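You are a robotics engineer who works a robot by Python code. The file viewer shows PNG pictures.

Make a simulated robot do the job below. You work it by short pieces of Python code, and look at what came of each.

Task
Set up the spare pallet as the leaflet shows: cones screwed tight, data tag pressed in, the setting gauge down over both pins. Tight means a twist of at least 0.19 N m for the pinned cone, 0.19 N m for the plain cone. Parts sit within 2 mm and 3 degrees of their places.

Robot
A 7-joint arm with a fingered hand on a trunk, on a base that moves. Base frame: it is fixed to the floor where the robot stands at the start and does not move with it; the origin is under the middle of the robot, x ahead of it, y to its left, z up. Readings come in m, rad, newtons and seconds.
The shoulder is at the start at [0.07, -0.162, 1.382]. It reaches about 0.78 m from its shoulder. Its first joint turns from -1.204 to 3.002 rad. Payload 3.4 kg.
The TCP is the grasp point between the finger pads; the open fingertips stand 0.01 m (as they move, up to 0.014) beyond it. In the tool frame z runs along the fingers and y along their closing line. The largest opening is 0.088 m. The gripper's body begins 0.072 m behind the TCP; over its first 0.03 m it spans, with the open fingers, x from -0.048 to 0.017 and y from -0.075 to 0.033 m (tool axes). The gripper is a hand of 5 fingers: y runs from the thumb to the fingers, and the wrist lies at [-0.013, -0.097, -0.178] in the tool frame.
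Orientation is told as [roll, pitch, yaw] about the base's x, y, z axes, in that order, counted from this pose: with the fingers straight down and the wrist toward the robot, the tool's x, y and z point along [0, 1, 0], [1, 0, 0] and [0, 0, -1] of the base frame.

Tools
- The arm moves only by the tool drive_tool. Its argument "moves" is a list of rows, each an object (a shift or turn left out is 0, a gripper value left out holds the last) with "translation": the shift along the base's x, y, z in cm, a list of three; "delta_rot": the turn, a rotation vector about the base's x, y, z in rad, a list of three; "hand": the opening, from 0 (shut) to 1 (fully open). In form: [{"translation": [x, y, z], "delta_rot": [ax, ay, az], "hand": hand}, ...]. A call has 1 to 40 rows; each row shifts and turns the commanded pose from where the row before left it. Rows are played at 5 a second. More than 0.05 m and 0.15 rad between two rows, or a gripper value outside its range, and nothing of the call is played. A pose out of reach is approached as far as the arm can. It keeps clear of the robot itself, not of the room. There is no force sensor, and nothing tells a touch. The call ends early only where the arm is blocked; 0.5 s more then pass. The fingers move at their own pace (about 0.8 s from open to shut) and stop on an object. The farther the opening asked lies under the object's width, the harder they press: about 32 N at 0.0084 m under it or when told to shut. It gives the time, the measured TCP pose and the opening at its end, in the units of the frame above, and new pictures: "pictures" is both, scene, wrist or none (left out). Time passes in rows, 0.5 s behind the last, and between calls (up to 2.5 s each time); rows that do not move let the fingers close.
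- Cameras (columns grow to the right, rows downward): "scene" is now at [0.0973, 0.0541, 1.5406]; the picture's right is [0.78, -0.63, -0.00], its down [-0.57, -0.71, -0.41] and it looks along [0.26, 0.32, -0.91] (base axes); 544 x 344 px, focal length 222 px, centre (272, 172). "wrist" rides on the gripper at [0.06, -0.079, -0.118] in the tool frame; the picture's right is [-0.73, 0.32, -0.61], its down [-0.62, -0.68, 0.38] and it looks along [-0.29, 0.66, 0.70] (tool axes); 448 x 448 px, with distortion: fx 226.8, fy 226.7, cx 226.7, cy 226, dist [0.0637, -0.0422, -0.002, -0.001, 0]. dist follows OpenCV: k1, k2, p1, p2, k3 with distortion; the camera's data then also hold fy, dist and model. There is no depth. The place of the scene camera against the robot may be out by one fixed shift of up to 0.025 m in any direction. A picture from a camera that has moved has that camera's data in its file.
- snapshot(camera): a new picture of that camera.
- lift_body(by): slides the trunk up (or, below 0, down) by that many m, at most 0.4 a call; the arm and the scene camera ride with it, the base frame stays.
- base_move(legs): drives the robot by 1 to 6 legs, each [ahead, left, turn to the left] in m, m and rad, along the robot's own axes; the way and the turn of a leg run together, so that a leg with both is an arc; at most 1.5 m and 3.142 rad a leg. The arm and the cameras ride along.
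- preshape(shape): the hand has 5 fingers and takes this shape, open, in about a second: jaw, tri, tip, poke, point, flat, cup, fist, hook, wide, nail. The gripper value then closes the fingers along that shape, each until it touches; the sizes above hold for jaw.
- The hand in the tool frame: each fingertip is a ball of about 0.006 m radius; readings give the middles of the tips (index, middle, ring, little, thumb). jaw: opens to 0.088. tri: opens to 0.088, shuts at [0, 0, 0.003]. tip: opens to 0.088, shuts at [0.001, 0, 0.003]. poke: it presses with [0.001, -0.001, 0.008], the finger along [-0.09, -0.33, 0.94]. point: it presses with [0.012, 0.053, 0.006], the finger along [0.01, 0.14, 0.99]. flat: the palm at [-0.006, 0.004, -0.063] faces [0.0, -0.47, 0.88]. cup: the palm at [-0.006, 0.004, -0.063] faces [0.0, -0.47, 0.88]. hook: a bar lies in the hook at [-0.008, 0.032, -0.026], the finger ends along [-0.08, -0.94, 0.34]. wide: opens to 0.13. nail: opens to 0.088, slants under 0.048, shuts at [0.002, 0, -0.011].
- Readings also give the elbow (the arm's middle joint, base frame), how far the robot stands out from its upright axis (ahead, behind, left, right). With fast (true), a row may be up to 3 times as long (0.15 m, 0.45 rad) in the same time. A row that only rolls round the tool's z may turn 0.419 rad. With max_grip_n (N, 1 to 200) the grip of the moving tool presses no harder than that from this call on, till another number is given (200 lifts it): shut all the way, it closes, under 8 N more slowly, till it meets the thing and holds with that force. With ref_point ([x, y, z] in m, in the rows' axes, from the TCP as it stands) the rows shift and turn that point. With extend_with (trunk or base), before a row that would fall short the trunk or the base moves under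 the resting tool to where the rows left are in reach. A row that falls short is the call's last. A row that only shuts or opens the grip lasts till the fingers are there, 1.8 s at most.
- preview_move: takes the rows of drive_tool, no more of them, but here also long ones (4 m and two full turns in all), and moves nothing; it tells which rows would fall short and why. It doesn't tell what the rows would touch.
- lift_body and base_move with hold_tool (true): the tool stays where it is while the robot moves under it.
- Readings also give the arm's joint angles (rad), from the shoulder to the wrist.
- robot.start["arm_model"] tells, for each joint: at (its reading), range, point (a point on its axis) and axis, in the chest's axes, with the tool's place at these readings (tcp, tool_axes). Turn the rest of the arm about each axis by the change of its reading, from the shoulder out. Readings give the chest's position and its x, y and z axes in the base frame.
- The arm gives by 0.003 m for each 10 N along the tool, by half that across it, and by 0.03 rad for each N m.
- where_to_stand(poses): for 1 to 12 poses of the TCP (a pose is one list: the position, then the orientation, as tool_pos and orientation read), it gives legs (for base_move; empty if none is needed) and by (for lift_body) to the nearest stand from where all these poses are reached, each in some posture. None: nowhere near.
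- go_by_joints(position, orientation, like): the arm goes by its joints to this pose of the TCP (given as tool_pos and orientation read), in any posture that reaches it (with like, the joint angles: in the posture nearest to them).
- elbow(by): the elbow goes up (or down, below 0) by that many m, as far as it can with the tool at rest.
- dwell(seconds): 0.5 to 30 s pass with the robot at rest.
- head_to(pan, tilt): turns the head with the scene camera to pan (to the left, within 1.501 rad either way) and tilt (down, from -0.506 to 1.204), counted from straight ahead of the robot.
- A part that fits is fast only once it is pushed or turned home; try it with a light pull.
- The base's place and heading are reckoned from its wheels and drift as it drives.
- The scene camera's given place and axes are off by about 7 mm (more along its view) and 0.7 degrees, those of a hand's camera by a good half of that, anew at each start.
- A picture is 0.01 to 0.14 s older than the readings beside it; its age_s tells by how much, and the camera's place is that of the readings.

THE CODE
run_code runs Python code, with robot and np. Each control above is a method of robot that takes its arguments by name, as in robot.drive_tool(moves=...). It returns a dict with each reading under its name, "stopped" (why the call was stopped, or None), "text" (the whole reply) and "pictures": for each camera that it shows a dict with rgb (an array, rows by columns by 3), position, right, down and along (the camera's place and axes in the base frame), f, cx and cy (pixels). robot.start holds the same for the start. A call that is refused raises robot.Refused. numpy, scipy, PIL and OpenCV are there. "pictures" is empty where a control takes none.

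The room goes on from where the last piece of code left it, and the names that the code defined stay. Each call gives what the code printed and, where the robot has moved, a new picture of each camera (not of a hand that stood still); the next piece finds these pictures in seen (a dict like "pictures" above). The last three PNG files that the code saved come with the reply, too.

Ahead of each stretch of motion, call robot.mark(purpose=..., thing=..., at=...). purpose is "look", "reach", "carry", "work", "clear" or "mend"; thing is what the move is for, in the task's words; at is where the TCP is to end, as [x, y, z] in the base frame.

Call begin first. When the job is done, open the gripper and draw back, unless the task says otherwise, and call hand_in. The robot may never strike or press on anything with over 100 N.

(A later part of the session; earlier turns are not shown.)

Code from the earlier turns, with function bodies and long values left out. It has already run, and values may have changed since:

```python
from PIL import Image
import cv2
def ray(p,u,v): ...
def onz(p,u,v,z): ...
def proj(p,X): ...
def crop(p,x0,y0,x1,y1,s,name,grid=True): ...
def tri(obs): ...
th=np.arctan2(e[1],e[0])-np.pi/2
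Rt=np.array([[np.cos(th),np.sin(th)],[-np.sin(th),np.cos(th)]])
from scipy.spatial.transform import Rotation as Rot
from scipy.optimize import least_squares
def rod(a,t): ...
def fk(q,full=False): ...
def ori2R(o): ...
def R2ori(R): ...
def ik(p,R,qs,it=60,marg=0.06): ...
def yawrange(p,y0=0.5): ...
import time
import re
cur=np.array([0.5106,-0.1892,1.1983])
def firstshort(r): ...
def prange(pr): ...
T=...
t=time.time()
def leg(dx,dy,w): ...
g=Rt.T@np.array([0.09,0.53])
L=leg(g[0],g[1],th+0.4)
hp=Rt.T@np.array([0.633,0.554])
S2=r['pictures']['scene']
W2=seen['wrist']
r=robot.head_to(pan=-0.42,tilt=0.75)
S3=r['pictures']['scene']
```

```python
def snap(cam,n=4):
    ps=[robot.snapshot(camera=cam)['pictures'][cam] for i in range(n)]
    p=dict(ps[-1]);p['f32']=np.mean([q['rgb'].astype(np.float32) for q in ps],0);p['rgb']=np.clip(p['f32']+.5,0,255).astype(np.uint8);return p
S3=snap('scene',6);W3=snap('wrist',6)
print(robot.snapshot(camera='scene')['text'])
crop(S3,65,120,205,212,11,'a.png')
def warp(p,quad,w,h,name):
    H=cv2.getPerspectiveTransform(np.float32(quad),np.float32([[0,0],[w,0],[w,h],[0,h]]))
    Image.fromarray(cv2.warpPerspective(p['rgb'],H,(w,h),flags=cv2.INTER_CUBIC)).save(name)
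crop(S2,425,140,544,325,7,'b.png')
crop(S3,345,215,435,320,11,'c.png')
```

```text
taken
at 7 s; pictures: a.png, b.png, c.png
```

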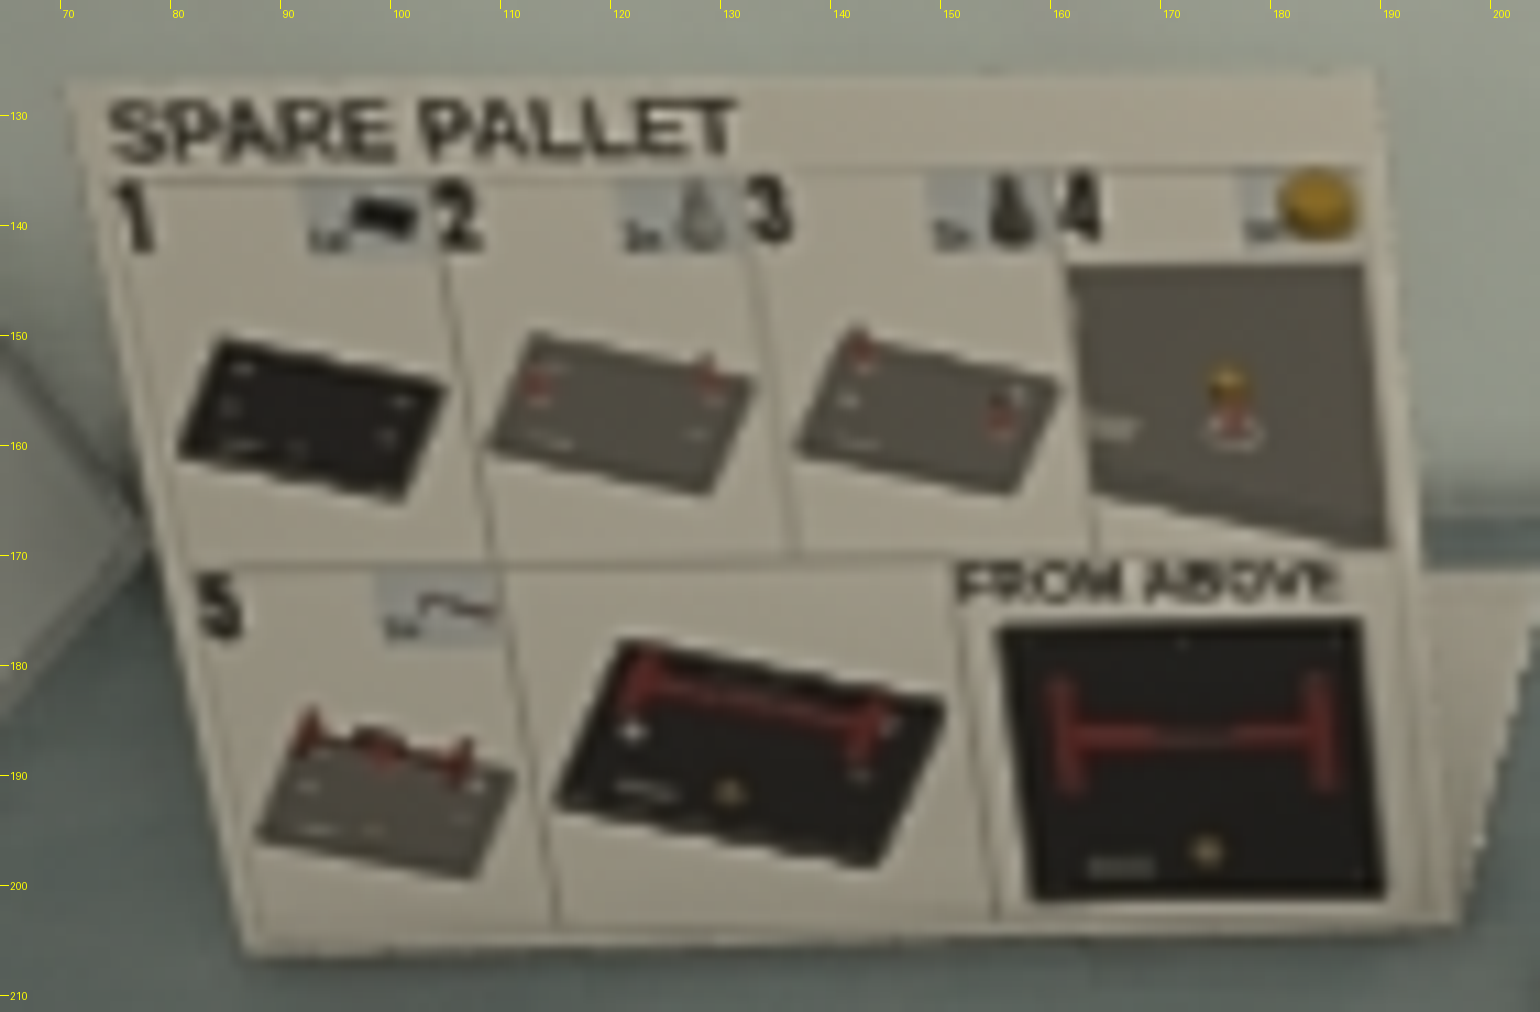

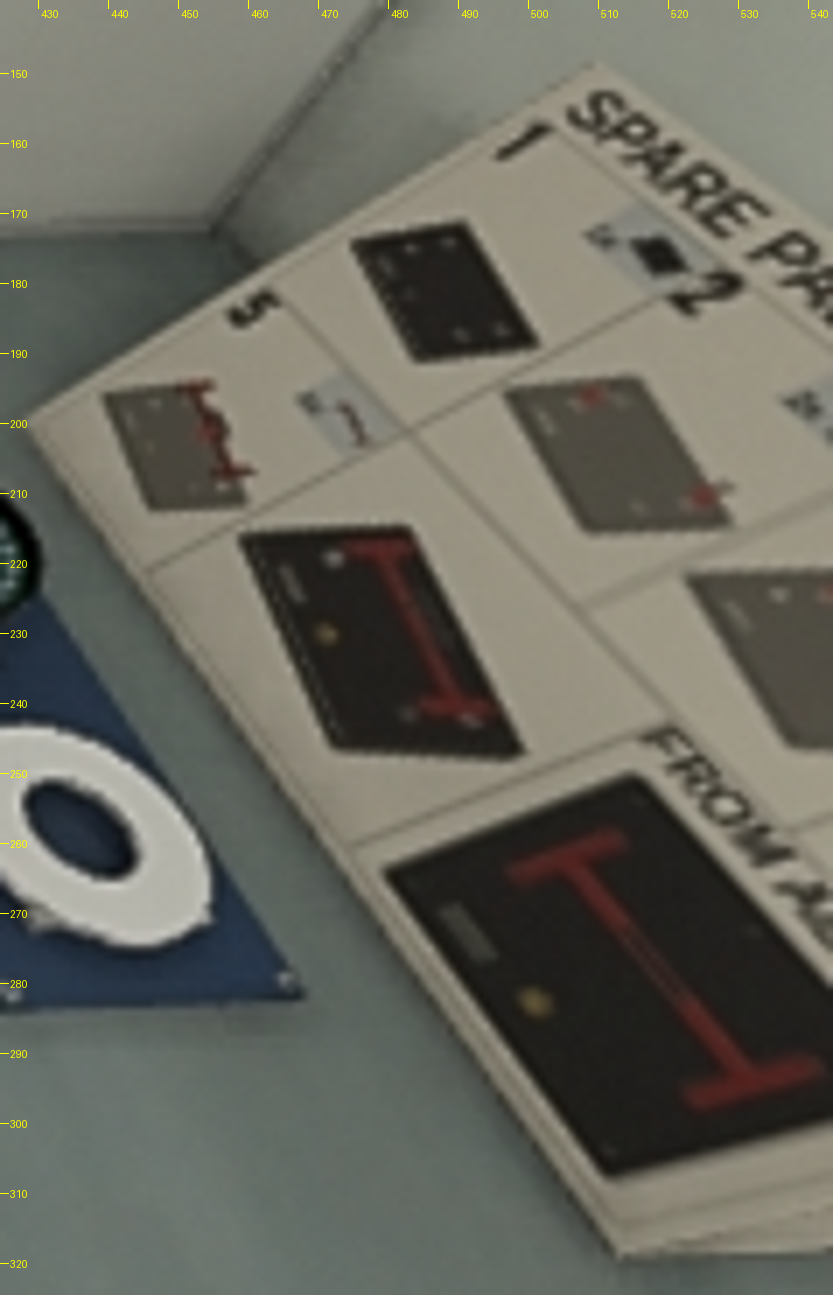

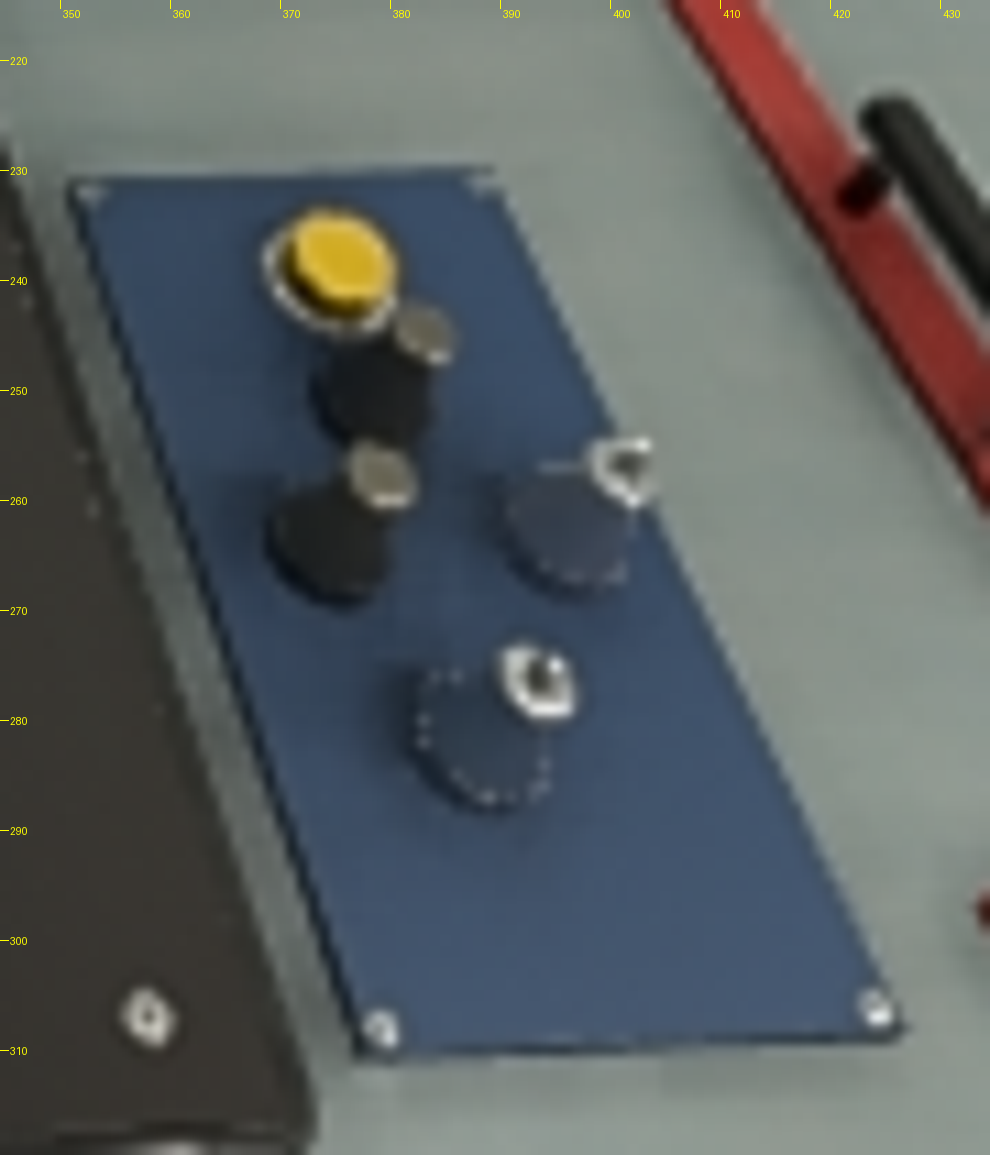

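```python
crop(W3,0,170,260,448,4,'a.png')
crop(S3,180,190,380,335,7,'b.png')
for nm,a,b in [('BL',(227.5,221.5),(102.3,229.3)),('FL',(223,258),(8.5,268)),('BR',(324,219),(208,385)),('sBL',(218,206.5),(123,198.5)),('sBM',(275,205.3),(182.5,285.5)),('sBR',(328.5,204.3),(237.5,367.5))]:
    X,e=tri([(S3,*a),(W3,*b)]);print(nm,X.round(4),(Rt@X[:2]).round(4),e)
```

```text
BL [0.4027 0.8837 0.9329] [0.6942 0.6792] [array([1.4, 0.4]), array([-1.1, -2.9])]
FL [0.2906 0.8472 0.9101] [0.5763 0.6855] [array([1.2, 0.2]), array([-1.2, -2.5])]
BR [0.5312 0.578  0.9078] [0.7038 0.3477] [array([-0.9,  1.2]), array([2.9, 0.3])]
sBL [0.4465 0.9416 0.9354] [0.7558 0.7174] [array([1.9, 1. ]), array([-0.6, -4.2])]
sBM [0.5061 0.7534 0.9503] [0.7436 0.5204] [array([-0.5,  0.3]), array([1.1, 0.6])]
sBR [0.6072 0.5713 0.9029] [0.7723 0.3141] [array([-0.7,  1.2]), array([ 2.7, -0.1])]
at 7 s; pictures: a.png, b.png
```

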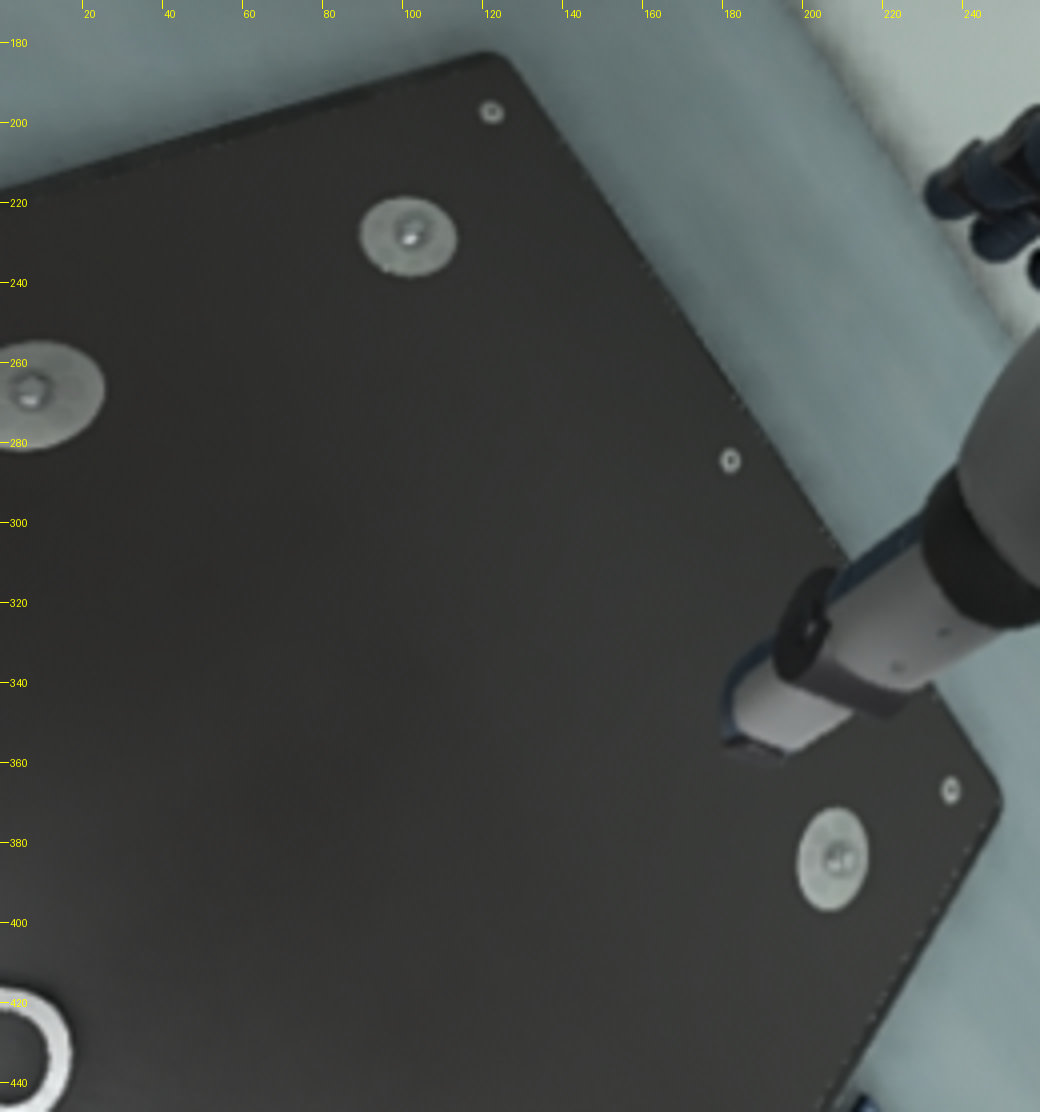

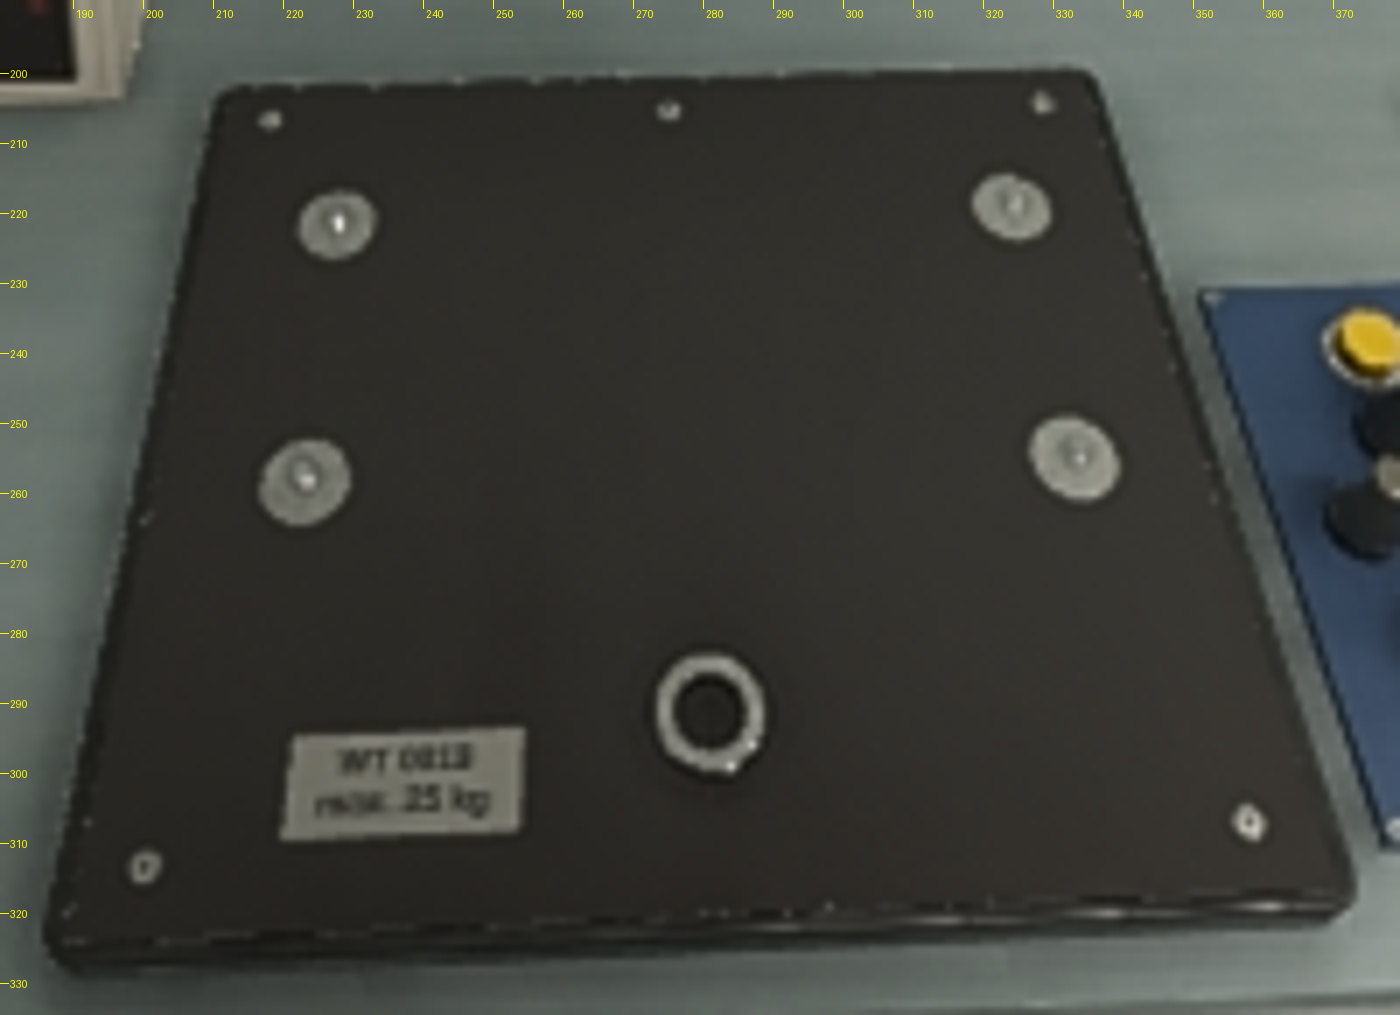

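```python
VIEWS={}
def keep(name,cam,r,n=4):
    p=snap(cam,n);p['cam']=cam
    p['tool']=np.array(r['tool_pos']);p['ori']=np.array(r['orientation']);p['q']=np.array(r['joint angles']);p['tips']=np.array(r['fingertips'])
    VIEWS[name]=p;return p
for nm,p,c in(('S3',S3,'scene'),('W3',W3,'wrist')):
    p['cam']=c;p['tool']=np.array(r['tool_pos']);p['ori']=np.array(r['orientation']);p['q']=np.array(r['joint angles']);VIEWS[nm]=p
print(r['text'])
robot.mark(purpose='reach',thing='pinned cone (trunk to working height)',at=[r['tool_pos'][0],r['tool_pos'][1],r['tool_pos'][2]-0.15])
r=robot.lift_body(by=-0.15);print(r['text'])
S4=keep('S4','scene',r);W4=keep('W4','wrist',r)
crop(S4,0,0,544,344,3,'a.png');crop(W4,0,0,448,448,2.5,'b.png')
```

```text
time_s: 6.7
tool_pos: [0.3962, 0.7433, 1.1978]
orientation: [0.0, 0.003, 0.742]
finger_gap: 0.0875
shape: jaw
fingertips: [[0.005, 0.0491, 0.0022], [-0.0087, 0.0501, 0.0028], [-0.0235, 0.0502, 0.0007], [-0.0359, 0.048, -0.0158], [-0.0002, -0.0505, 0.0012]]
joint angles: [1.592, 1.019, -1.618, 2.058, -2.155, 1.236, -1.993]
elbow: [0.3592, 0.4082, 1.3844]
trunk travel left (down, up): [-0.868, 0.072]
robot x, y, heading: [-0.1062, 0.5345, 0.746]
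stands out: [0.575, 0.261, 0.261, 0.476]
chest position: [-0.1057, 0.5342, 1.3812]
chest axes: [[0.7355, 0.6775, -0.0007], [-0.6775, 0.7355, 0.0019], [0.0018, -0.0009, 1.0]]
head pan, tilt: [-0.419, 0.749]
time_s: 9.0
tool_pos: [0.3969, 0.7419, 1.0489]
orientation: [0.0, 0.003, 0.742]
finger_gap: 0.0875
shape: jaw
fingertips: [[0.005, 0.0491, 0.0022], [-0.0087, 0.0501, 0.0028], [-0.0235, 0.0502, 0.0007], [-0.0359, 0.048, -0.0158], [-0.0002, -0.0505, 0.0012]]
joint angles: [1.578, 1.021, -1.607, 2.056, -2.162, 1.236, -1.995]
elbow: [0.355, 0.4094, 1.235]
trunk travel left (down, up): [-0.718, 0.222]
robot x, y, heading: [-0.1062, 0.5345, 0.746]
stands out: [0.575, 0.261, 0.261, 0.476]
chest position: [-0.1048, 0.5348, 1.235]
chest axes: [[0.7355, 0.6775, -0.0006], [-0.6775, 0.7355, 0.0019], [0.0017, -0.001, 1.0]]
head pan, tilt: [-0.419, 0.749]
at 9 s; pictures: scene, wrist, a.png, b.png
```

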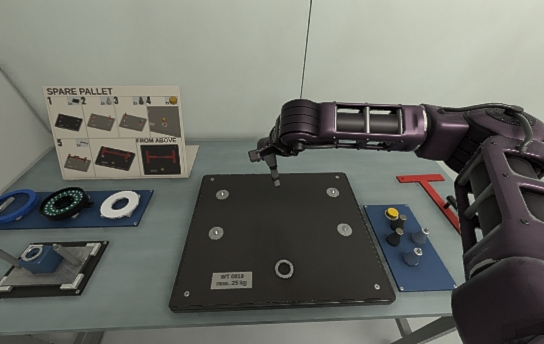

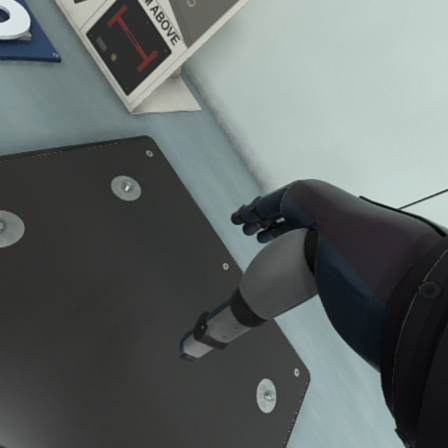

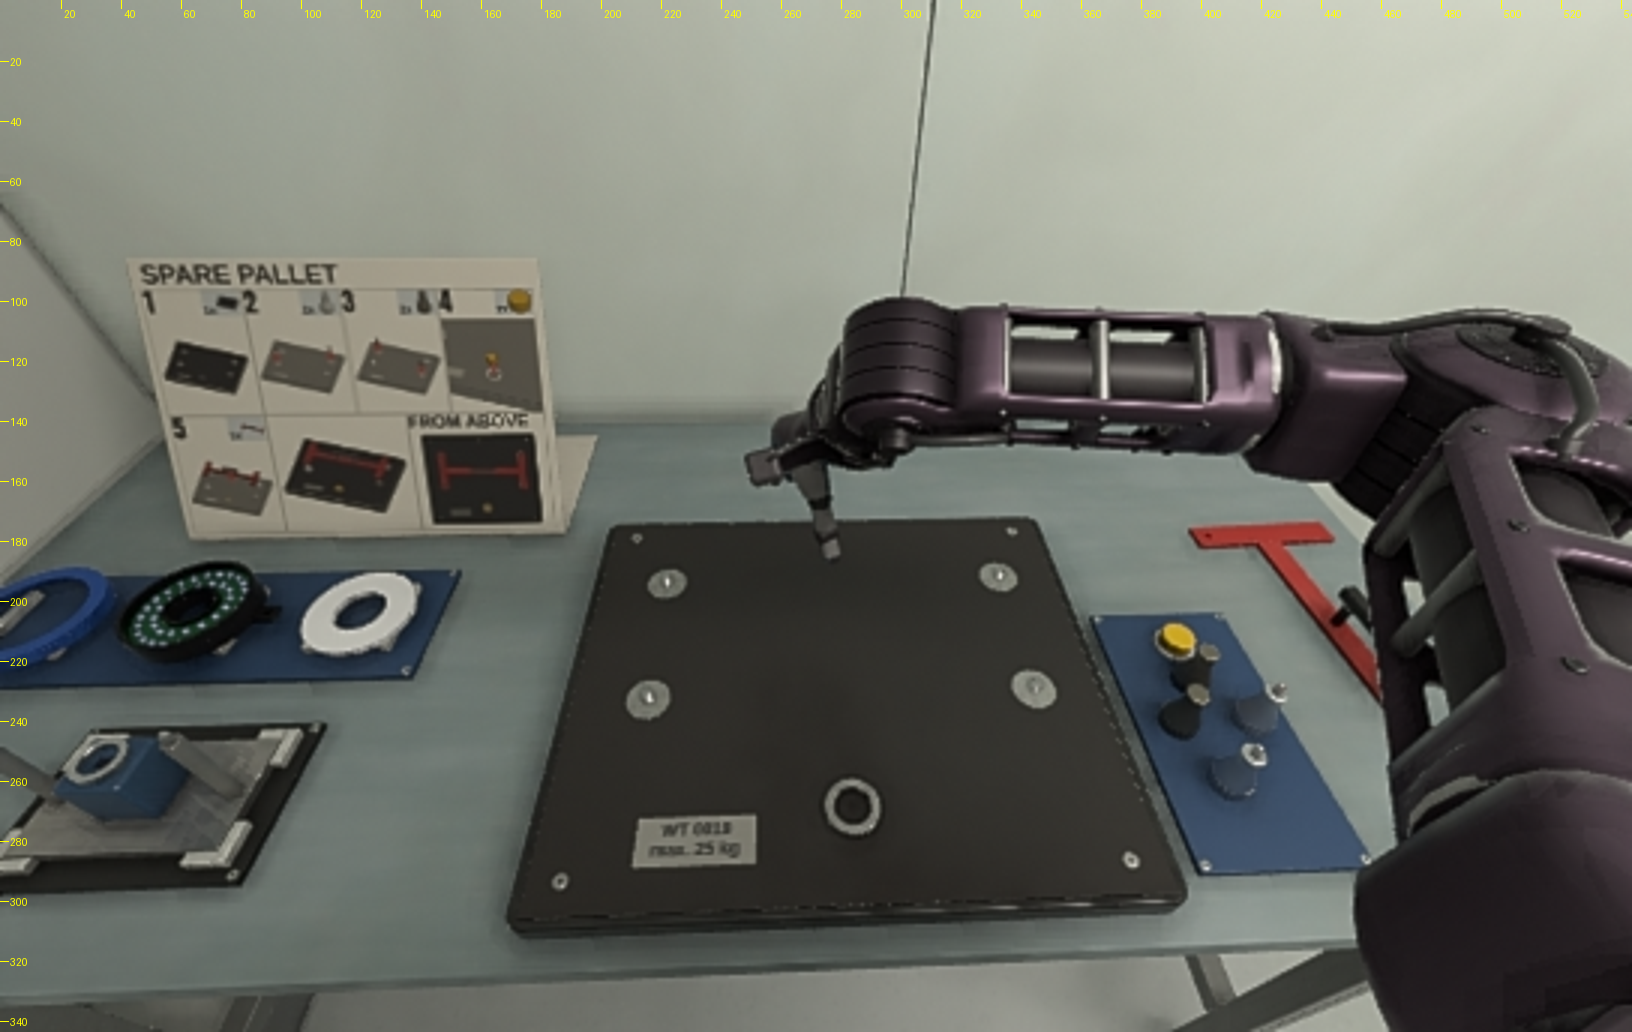

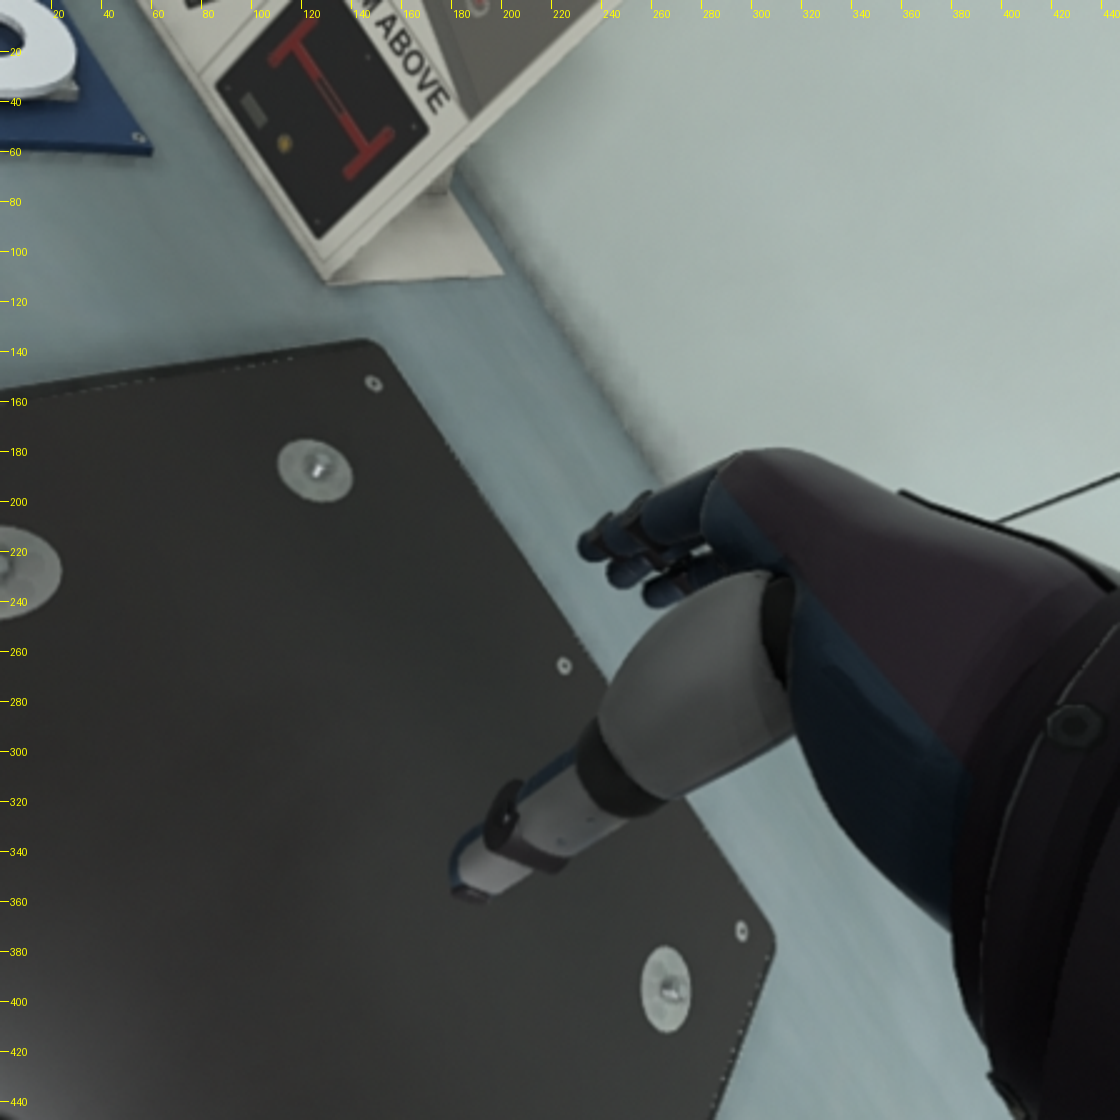

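```python
from scipy.ndimage import map_coordinates,gaussian_filter
CAL={'wrist':np.zeros(6),'scene':np.zeros(6)};DV={}
def corr(p,c=None,dv=None):
    c=CAL[p['cam']] if c is None else c
    R=np.array([p['right'],p['down'],p['along']],float).T
    U,_,Vt=np.linalg.svd(R);R=U@Vt
    pos=np.array(p['position'])+R@c[:3];R=R@Rot.from_rotvec(c[3:]).as_matrix()
    if dv is not None:pos=pos+dv[:3];R=Rot.from_rotvec(dv[3:]).as_matrix()@R
    q=dict(p);q['position']=pos;q['right'],q['down'],q['along']=R.T;return q
def V(n):return corr(VIEWS[n],None,DV.get(n))
def gray(p):return p['f32'].mean(2) if 'f32' in p else p['rgb'].astype(np.float32).mean(2)
def fitcirc(p,X,rad,sign=-1,w=2.5,G=None,angs=None,it=3,fixr=False):
    # horizontal circle at height X[2]; edge = strongest radial gradient (sign -1: bright inside)
    G=gray(p) if G is None else G
    X=np.array(X,float)
    A=np.linspace(0,2*np.pi,72,endpoint=False) if angs is None else angs
    for k in range(it):
        C=X+rad*np.stack([np.cos(A),np.sin(A),0*A],1)
        uv=proj(p,C);tn=proj(p,X+rad*np.stack([np.cos(A+.01),np.sin(A+.01),0*A],1))-uv
        n=np.stack([tn[:,1],-tn[:,0]],1);n/=np.linalg.norm(n,axis=1)[:,None];n*=np.sign(((uv-proj(p,X))*n).sum(1))[:,None]
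        s=np.arange(-w,w+.01,.125);pts=uv[:,None]+n[:,None]*s[None,:,None]
        f=lambda d:map_coordinates(G,[pts[...,1]+d*n[:,1:2],pts[...,0]+d*n[:,0:1]],order=3,mode='nearest')
        g=(f(.5)-f(-.5));g=np.abs(g) if sign==0 else sign*g
        i=g.argmax(1);st=g.max(1);e=pts[np.arange(len(A)),i]
        ok=(i>0)&(i<len(s)-1)&(st>0.35*np.median(st))&(e[:,0]>1.5)&(e[:,1]>1.5)&(e[:,0]<G.shape[1]-2.5)&(e[:,1]<G.shape[0]-2.5)
        if ok.sum()<8:return None
        def res(x):
            u2=proj(p,np.r_[x[:2],X[2]]+(rad if fixr else x[2])*np.stack([np.cos(A),np.sin(A),0*A],1));return ((u2-e)*n).sum(1)[ok]
        so=least_squares(res,np.r_[X[:2],rad],loss='soft_l1',f_scale=0.2,x_scale=1e-3)
        X[:2]=so.x[:2];rad=rad if fixr else so.x[2];w=max(1.5,w*0.6)
    return dict(X=X,r=rad,uv=proj(p,X)[0],rms=float(np.median(np.abs(so.fun))),n=int(ok.sum()))
def blob(p,u,v,R=4,G=None):
    G=gray(p) if G is None else G
    for k in range(3):
        iu,iv=int(round(u)),int(round(v));yy,xx=np.mgrid[iv-R-1:iv+R+2,iu-R-1:iu+R+2]
        if yy.min()<0 or xx.min()<0 or yy.max()>=G.shape[0] or xx.max()>=G.shape[1]:return None
        g=G[yy,xx];d=np.hypot(xx-u,yy-v);bg=np.median(g[d>R]);m=g[d<=R].max()
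        wv=np.clip((g-bg)/(m-bg+1e-6)-0.15,0,0.45)*(d<=R);u,v=(wv*xx).sum()/wv.sum(),(wv*yy).sum()/wv.sum()
    return np.array([u,v])
OBS={}
ZP=0.89
init={'S3':{'BL':(227.5,221.5),'FL':(223,258),'BR':(324,219),'FR':(333,255),'sock':(281,291.5),'sBL':(218,206.5),'sBM':(275,205.3),'sBR':(328.5,204.3),'sFL':(200,313),'sFR':(358,307)},
'S4':{'BL':(222,194),'FL':(215.5,232.6),'BR':(332.3,192),'FR':(344,229),'sock':(283.7,268.5),'sBL':(212,179),'sBR':(337,176.5),'sFL':(186.3,293.3),'sFR':(376.6,286)},
'W3':{'BL':(101.5,228.5),'FL':(7.5,268),'BR':(207.5,384),'sBL':(122,197.5),'sBM':(182,284.5),'sBR':(237,367)},
'W4':{'BL':(125.8,187.6),'BR':(266,395),'FL':(0,228),'sBL':(149,153),'sBM':(225,265.6),'sBR':(296,372)}}
for vn,d in init.items():
    p=V(vn)
    for k,uv in d.items():
        if k[0]=='s' and k!='sock':
            OBS[vn,k]=(blob(p,*uv,R=4 if vn[0]=='S' else 5),0.3)
        else:
            f=fitcirc(p,onz(p,*uv,ZP),0.019 if k!='sock' else 0.021);print(vn,k,f['uv'].round(2),round(f['r'],4),round(f['rms'],2),f['n']);OBS[vn,k]=(f['uv'],0.2 if f['n']>60 else 0.6)
LM={}
PLANES=[['BL','FL','BR','FR'],['sBL','sBM','sBR','sFL','sFR'],['tFL','tFR','tBL','tBR']]
EXTRA=[]
def fastproj(p,X):
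    X=X-p['position'];z=X@p['along'];x=X@p['right']/z;y=X@p['down']/z
    if 'dist' in p:
        k1,k2,p1,p2,k3=p['dist'];r2=x*x+y*y;s=1+k1*r2+k2*r2*r2
        x,y=x*s+2*p1*x*y+p2*(r2+2*x*x),y*s+p1*(r2+2*y*y)+2*p2*x*y
        return np.stack([p['cx']+p['f']*x,p['cy']+p['fy']*y],-1)
    return np.stack([p['cx']+p['f']*x,p['cy']+p['f']*y],-1)
SIGV=np.array([.0005]*3+[.002]*3)
def BA(show=True):
    global COV
    names=sorted({k for v,k in OBS});vs=sorted({v for v,k in OBS})
    for k in names:
        if k not in LM:
            o=[(V(v),*OBS[v,kk][0]) for v,kk in OBS if kk==k];LM[k]=onz(*o[-1],ZP)
    x0=np.r_[CAL['wrist'],CAL['scene'],np.concatenate([DV.get(v,np.zeros(6)) for v in vs]),np.concatenate([LM[k] for k in names])]
    by={v:[k for vv,k in OBS if vv==v] for v in vs};ix={k:i for i,k in enumerate(names)};n0=12+6*len(vs)
    def res(x,det=False):
        L=x[n0:].reshape(-1,3);out=[x[:3]/0.004,x[3:6]/0.007,x[6:9]/0.015,x[9:12]/0.012];D={}
        for i,v in enumerate(vs):
            dv=x[12+6*i:18+6*i];p=corr(VIEWS[v],x[:6] if VIEWS[v]['cam']=='wrist' else x[6:12],dv)
            e=fastproj(p,L[[ix[k] for k in by[v]]])-np.array([OBS[v,k][0] for k in by[v]]);D[v]=e
            e=e/np.array([OBS[v,k][1] for k in by[v]])[:,None]
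            out+=[(np.sign(e)*np.sqrt(2*4*(np.sqrt(1+e*e/4)-1))).ravel(),dv/(SIGV*VIEWS[v].get('sig',1))]
        for pl in PLANES:
            z=np.array([L[ix[k],2] for k in pl if k in ix])
            if len(z):out.append((z-z.mean())/0.0002)
        out.append(np.array([(L[ix['BL'],2]-L[ix['sBL'],2])/0.001]))
        for f in EXTRA:out.append(np.atleast_1d(f({k:L[ix[k]] for k in names})))
        out.append((L[:,2]-0.9)/0.2)
        return D if det else np.concatenate(out)
    so=least_squares(res,x0,x_scale=1e-3,method='lm' if len(res(x0))>=len(x0) else 'trf');x=so.x
    COV=np.linalg.inv(so.jac.T@so.jac);sd=np.sqrt(np.diag(COV))
    CAL['wrist']=x[:6];CAL['scene']=x[6:12]
    for i,v in enumerate(vs):DV[v]=x[12+6*i:18+6*i]
    for k in names:LM[k]=x[n0+3*ix[k]:n0+3*ix[k]+3]
    if show:
        print('cost',round(2*so.cost,1),'dof',len(so.fun)-len(x));print('wrist',(x[:6]*1e3).round(1),'+-',(sd[:6]*1e3).round(1));print('scene',(x[6:12]*1e3).round(1))
        D=res(x,True)
        for v in vs:print(v,'rms',np.sqrt((D[v]**2).mean()).round(2),'dv',(DV[v]*1e3).round(1),[(k,e.round(1).tolist()) for k,e in zip(by[v],D[v]) if np.abs(e).max()>0.8])
        for k in names:print(k,toT(LM[k]).round(4),(sd[n0+3*ix[k]:n0+3*ix[k]+3]*1e3).round(1))
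R3=np.eye(3);R3[:2,:2]=Rt
def toT(X):return np.array(X)@R3.T
def toB(X):return np.array(X)@R3
BA()
```

```text
S3 BL [227.67 221.57] 0.02 0.12 72
S3 FL [223.12 258.31] 0.0201 0.11 72
S3 BR [324.02 219.06] 0.0201 0.01 72
S3 FR [333.   254.89] 0.0197 0.01 72
S3 sock [281.   291.14] 0.0222 0.12 72
S4 BL [221.95 194.01] 0.0204 0.12 72
S4 FL [215.62 232.55] 0.02 0.12 72
S4 BR [332.33 191.8 ] 0.02 0.11 72
S4 FR [344.14 229.09] 0.0199 0.12 72
S4 sock [283.77 268.15] 0.0224 0.13 72
W3 BL [102.  228.6] 0.019 0.06 72
W3 FL [  7.57 268.22] 0.0189 0.01 43
W3 BR [207.93 383.95] 0.0191 0.01 72
W4 BL [126.18 187.68] 0.0187 0.11 72
W4 BR [266.21 394.82] 0.0188 0.12 72
W4 FL [ -2.45 228.05] 0.0186 0.02 33
cost 7.4 dof 52
wrist [ 1.1 -0.1 -1.  -0.8 -4.4  0.6] +- [3.9 3.9 3.9 5.1 5.  5.3]
scene [-8.1 13.5 13.1 -5.7  8.3 -7.9]
S3 rms 0.07 dv [ 0.  -0.   0.1 -0.4 -0.4 -0.4] []
S4 rms 0.05 dv [-0.   0.  -0.1  0.   0.5  0.4] []
W3 rms 0.07 dv [-0.2  0.  -0.   0.5  1.3 -0.2] []
W4 rms 0.05 dv [ 0.2 -0.   0.  -0.5 -0.9  0.3] []
BL [0.7102 0.6888 0.8842] [4.3 4.5 4.5]
BR [0.7076 0.3419 0.8842] [4.5 4.6 4.5]
FL [0.5748 0.6896 0.8842] [4.3 4.3 4.5]
FR [0.5722 0.3423 0.8842] [4.5 4.6 4.5]
sBL [0.7781 0.7306 0.8845] [4.5 4.8 4.6]
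sBM [0.7763 0.5151 0.8845] [4.4 4.5 4.6]
sBR [0.7747 0.3096 0.8845] [4.7 4.8 4.6]
sFL [0.4265 0.7321 0.8845] [4.4 4.5 4.6]
sFR [0.4239 0.3106 0.8845] [4.7 4.8 4.6]
sock [0.4698 0.516  0.8913] [5.3 4.4 9.5]
at 9 s; pictures: none, as the robot has not moved
```

```python
crop(S4,355,195,465,300,10,'a.png')
for k,a,b in [('tFL',(379.2,308),(401.3,288)),('tFR',(424,306),(454.7,285.5)),('tBL',(352.6,232),(365.5,206.3))]:
    OBS['S3',k]=(blob(S3,*a,R=3),.5);OBS['S4',k]=(blob(S4,*b,R=3),.5)
    X,e=tri([(V('S3'),*OBS['S3',k][0]),(V('S4'),*OBS['S4',k][0])]);print(k,toT(X).round(4),e);LM[k]=X
for k,a,b,rr in [('p1',(393.3,276.5),(417.8,251.3),.009),('p2',(401.3,257.3),(425,230),.009),('k1',(379.2,257.7),(399.3,231),.009),('k2',(383,244.8),(403,217.3),.009),('tag',(375.7,238.3),(392.5,212.3),.014)]:
    X,e=tri([(V('S3'),*a),(V('S4'),*b)]);print(k,toT(X).round(4),e)
    f3=fitcirc(V('S3'),X,rr,w=1.5);f4=fitcirc(V('S4'),X,rr,w=1.5)
    X,e=tri([(V('S3'),*f3['uv']),(V('S4'),*f4['uv'])]);print('   ',toT(X).round(4),e,f3['r'],f4['r'])
    LM[k]=X
```

```text
tFL [0.4242 0.2452 0.8648] [array([0., 0.]), array([-0., -0.])]
tFR [0.4172 0.1317 0.8869] [array([-0.3, -0.4]), array([0.4, 0.4])]
tBL [0.6773 0.2389 0.8597] [array([0.4, 0.2]), array([-0.4, -0.2])]
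p1 [0.4871 0.1965 0.9149] [array([0.1, 0.1]), array([-0.1, -0.1])]
    [0.4873 0.1964 0.9154] [array([-0.1, -0.1]), array([0.1, 0.1])] 0.008911334845465513 0.009289472960122135
p2 [0.5412 0.149  0.917 ] [array([-0.2, -0.1]), array([0.2, 0.1])]
    [0.5439 0.1446 0.9108] [array([-0.1, -0. ]), array([0.1, 0. ])] 0.009399223634764975 0.008930222425960425
k1 [0.5446 0.213  0.9116] [array([0., 0.]), array([-0.1, -0. ])]
    [0.5439 0.214  0.913 ] [array([-0.1, -0.1]), array([0.1, 0.1])] 0.009178398902568012 0.009391132604004966
k2 [0.5843 0.1852 0.9138] [array([0.1, 0.1]), array([-0.2, -0.1])]
    [0.5838 0.1862 0.9161] [array([-0.1, -0.1]), array([0.1, 0.1])] 0.009040400911232278 0.00907920040785866
tag [0.6314 0.1763 0.8716] [array([0., 0.]), array([-0., -0.])]
    [0.6286 0.1799 0.8794] [array([-0., -0.]), array([0., 0.])] 0.015330604273059788 0.015284012360984516
at 9 s; pictures: a.png
```

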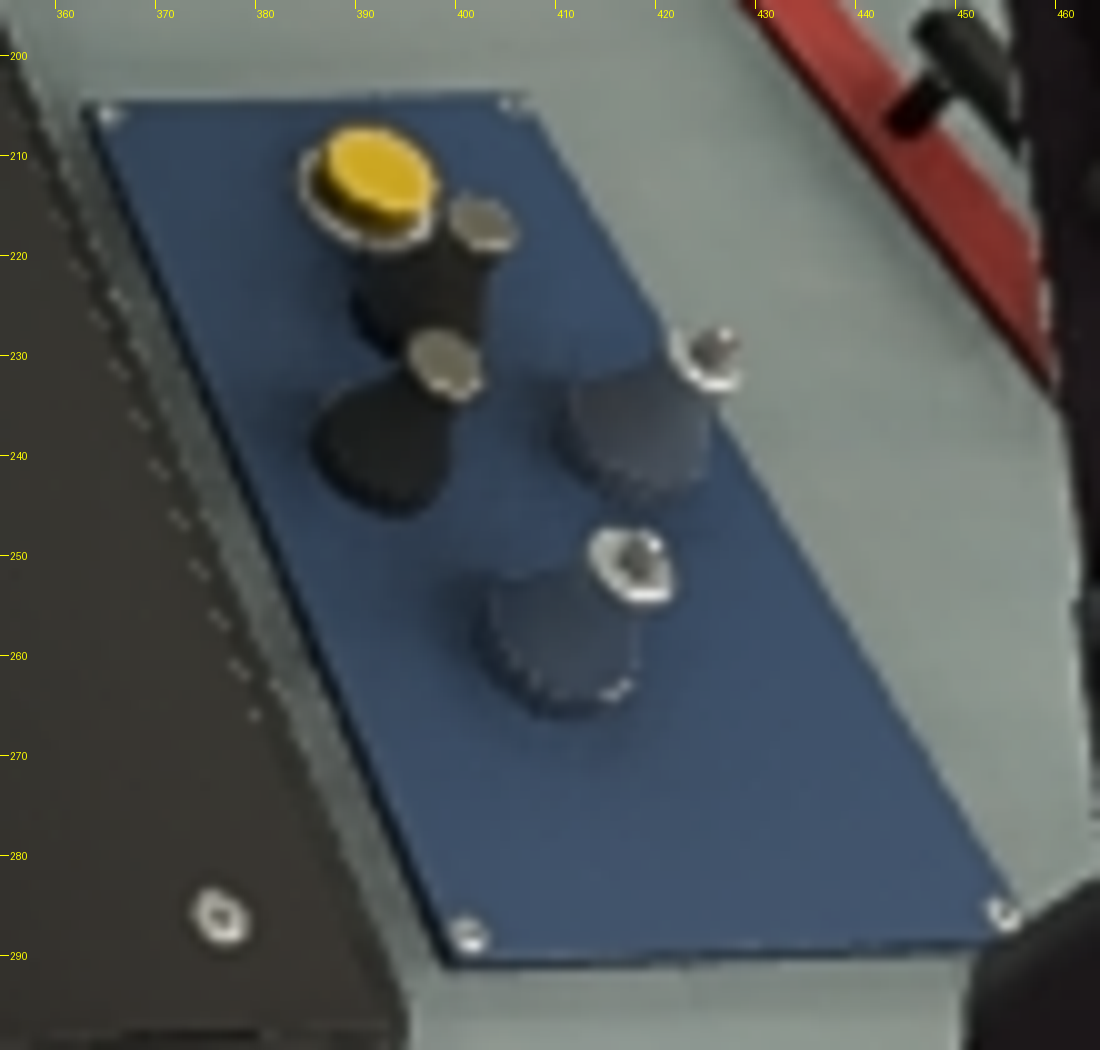

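```python
from scipy.spatial.transform import Slerp
def RT(yaw,tilt=None):
    R=ori2R([0,0,yaw+th])
    return R if tilt is None else R@Rot.from_rotvec(tilt).as_matrix()
CMD={'p':np.array(r['tool_pos']),'R':ori2R(r['orientation']),'h':1.0}
def plan(wps,v=0.035,w=0.12,ease=True,start=None):
    # wps: list of (pos in table frame, R or yaw, hand or None); corners are rounded
    st=start or CMD
    P=[st['p']];Rs=[st['R']];H=[st['h']]
    for p,R,h in wps:
        P.append(toB(p));Rs.append(RT(R) if np.isscalar(R) else R);H.append(H[-1] if h is None else h)
    P=np.array(P);RR=Rot.from_matrix(np.array(Rs))
    d=np.array([max(np.linalg.norm(P[i+1]-P[i])/v,(RR[i+1]*RR[i].inv()).magnitude()/w,1e-3) for i in range(len(P)-1)])
    s=np.r_[0,np.cumsum(d)];tot=s[-1]
    if ease and tot>1.5:
        n=int(np.ceil(tot+1.0));sp=np.ones(n);sp[0]=sp[-1]=0.5
        if n>5:
            n+=1;sp=np.ones(n);sp[0]=.45;sp[1]=.85;sp[-2]=.7;sp[-1]=.3
    else:
        n=max(1,int(np.ceil(tot-1e-6)));sp=np.ones(n)
    t=np.minimum(np.cumsum(sp)/sp.sum()*tot,tot)
    Pi=np.stack([np.interp(t,s,P[:,k]) for k in range(3)],1);Ri=Slerp(s,RR)(t);Hi=np.interp(t,s,H)
    rows=[];p=P[0];R=RR[0]
    for i in range(n):
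        rows.append({'translation':[float(x) for x in (Pi[i]-p)*100],'delta_rot':[float(x) for x in (Ri[i]*R.inv()).as_rotvec()],'hand':float(np.clip(Hi[i],0,1))});p=Pi[i];R=Ri[i]
    return rows,{'p':P[-1],'R':Rs[-1],'h':H[-1]}
def meas(r):
    R=ori2R(r['orientation']);o=R2ori(R3@R)
    return toT(r['tool_pos']),o
LOG=[]
def rep(r):
    p,o=meas(r);e=toT(np.array(r['tool_pos'])-CMD['p'])*1e3;er=toT(Rot.from_matrix(ori2R(r['orientation'])@CMD['R'].T).as_rotvec())*1e3
    print('t',r['time_s'],'p',p.round(4),'o',o.round(3),'err mm',e.round(1),'mrad',er.round(0),'gap',r['finger_gap'],'stop',r['stopped'])
    LOG.append((p,o,e,er,r['finger_gap']))
def run(rows,end,check=True,**kw):
    global r
    if check:
        pv=robot.preview_move(moves=rows)
        if firstshort(pv):print('NOT RUN',pv['text']);return None
    r=robot.drive_tool(moves=rows,**kw);CMD.update(end);rep(r);return r
def go(wps,v=0.035,w=0.12,ease=True,check=True,**kw):
    rows,end=plan(wps,v,w,ease);return run(rows,end,check,**kw)
def mark(purpose,thing,at):robot.mark(purpose=purpose,thing=thing,at=[float(x) for x in toB(at)])
mark('reach','pinned cone',[0.487,0.196,0.905])
go([([0.52,0.38,1.02],-0.3,None)])
print(r['text'])
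keep('W5','wrist',r);crop(VIEWS['W5'],0,0,448,448,2.5,'a.png')
```

```text
NOT RUN would fall short: row 6, 7, 8 (row 6: joint 4, 6 at its end (1 is at the shoulder); short by 0.019 m and 0.052 rad; the last pose is in reach with the trunk moved by 0.1 m; with extend_with the robot looks for a place from which the rows are in reach)
fingertips at the last pose, as now bent (base frame): [[0.395, 0.551, 1.017], [0.397, 0.537, 1.016], [0.398, 0.523, 1.019], [0.397, 0.51, 1.035], [0.297, 0.539, 1.018]]
time_s: 9.0
tool_pos: [0.3969, 0.7419, 1.0489]
orientation: [0.0, 0.003, 0.742]
finger_gap: 0.0875
shape: jaw
fingertips: [[0.005, 0.0491, 0.0022], [-0.0087, 0.0501, 0.0028], [-0.0235, 0.0502, 0.0007], [-0.0359, 0.048, -0.0158], [-0.0002, -0.0505, 0.0012]]
joint angles: [1.578, 1.021, -1.607, 2.056, -2.162, 1.236, -1.995]
elbow: [0.355, 0.4094, 1.235]
trunk travel left (down, up): [-0.718, 0.222]
robot x, y, heading: [-0.1062, 0.5345, 0.746]
stands out: [0.575, 0.261, 0.261, 0.476]
chest position: [-0.1048, 0.5348, 1.235]
chest axes: [[0.7355, 0.6775, -0.0006], [-0.6775, 0.7355, 0.0019], [0.0017, -0.001, 1.0]]
head pan, tilt: [-0.419, 0.749]
at 9 s; pictures: scene, wrist, a.png
```

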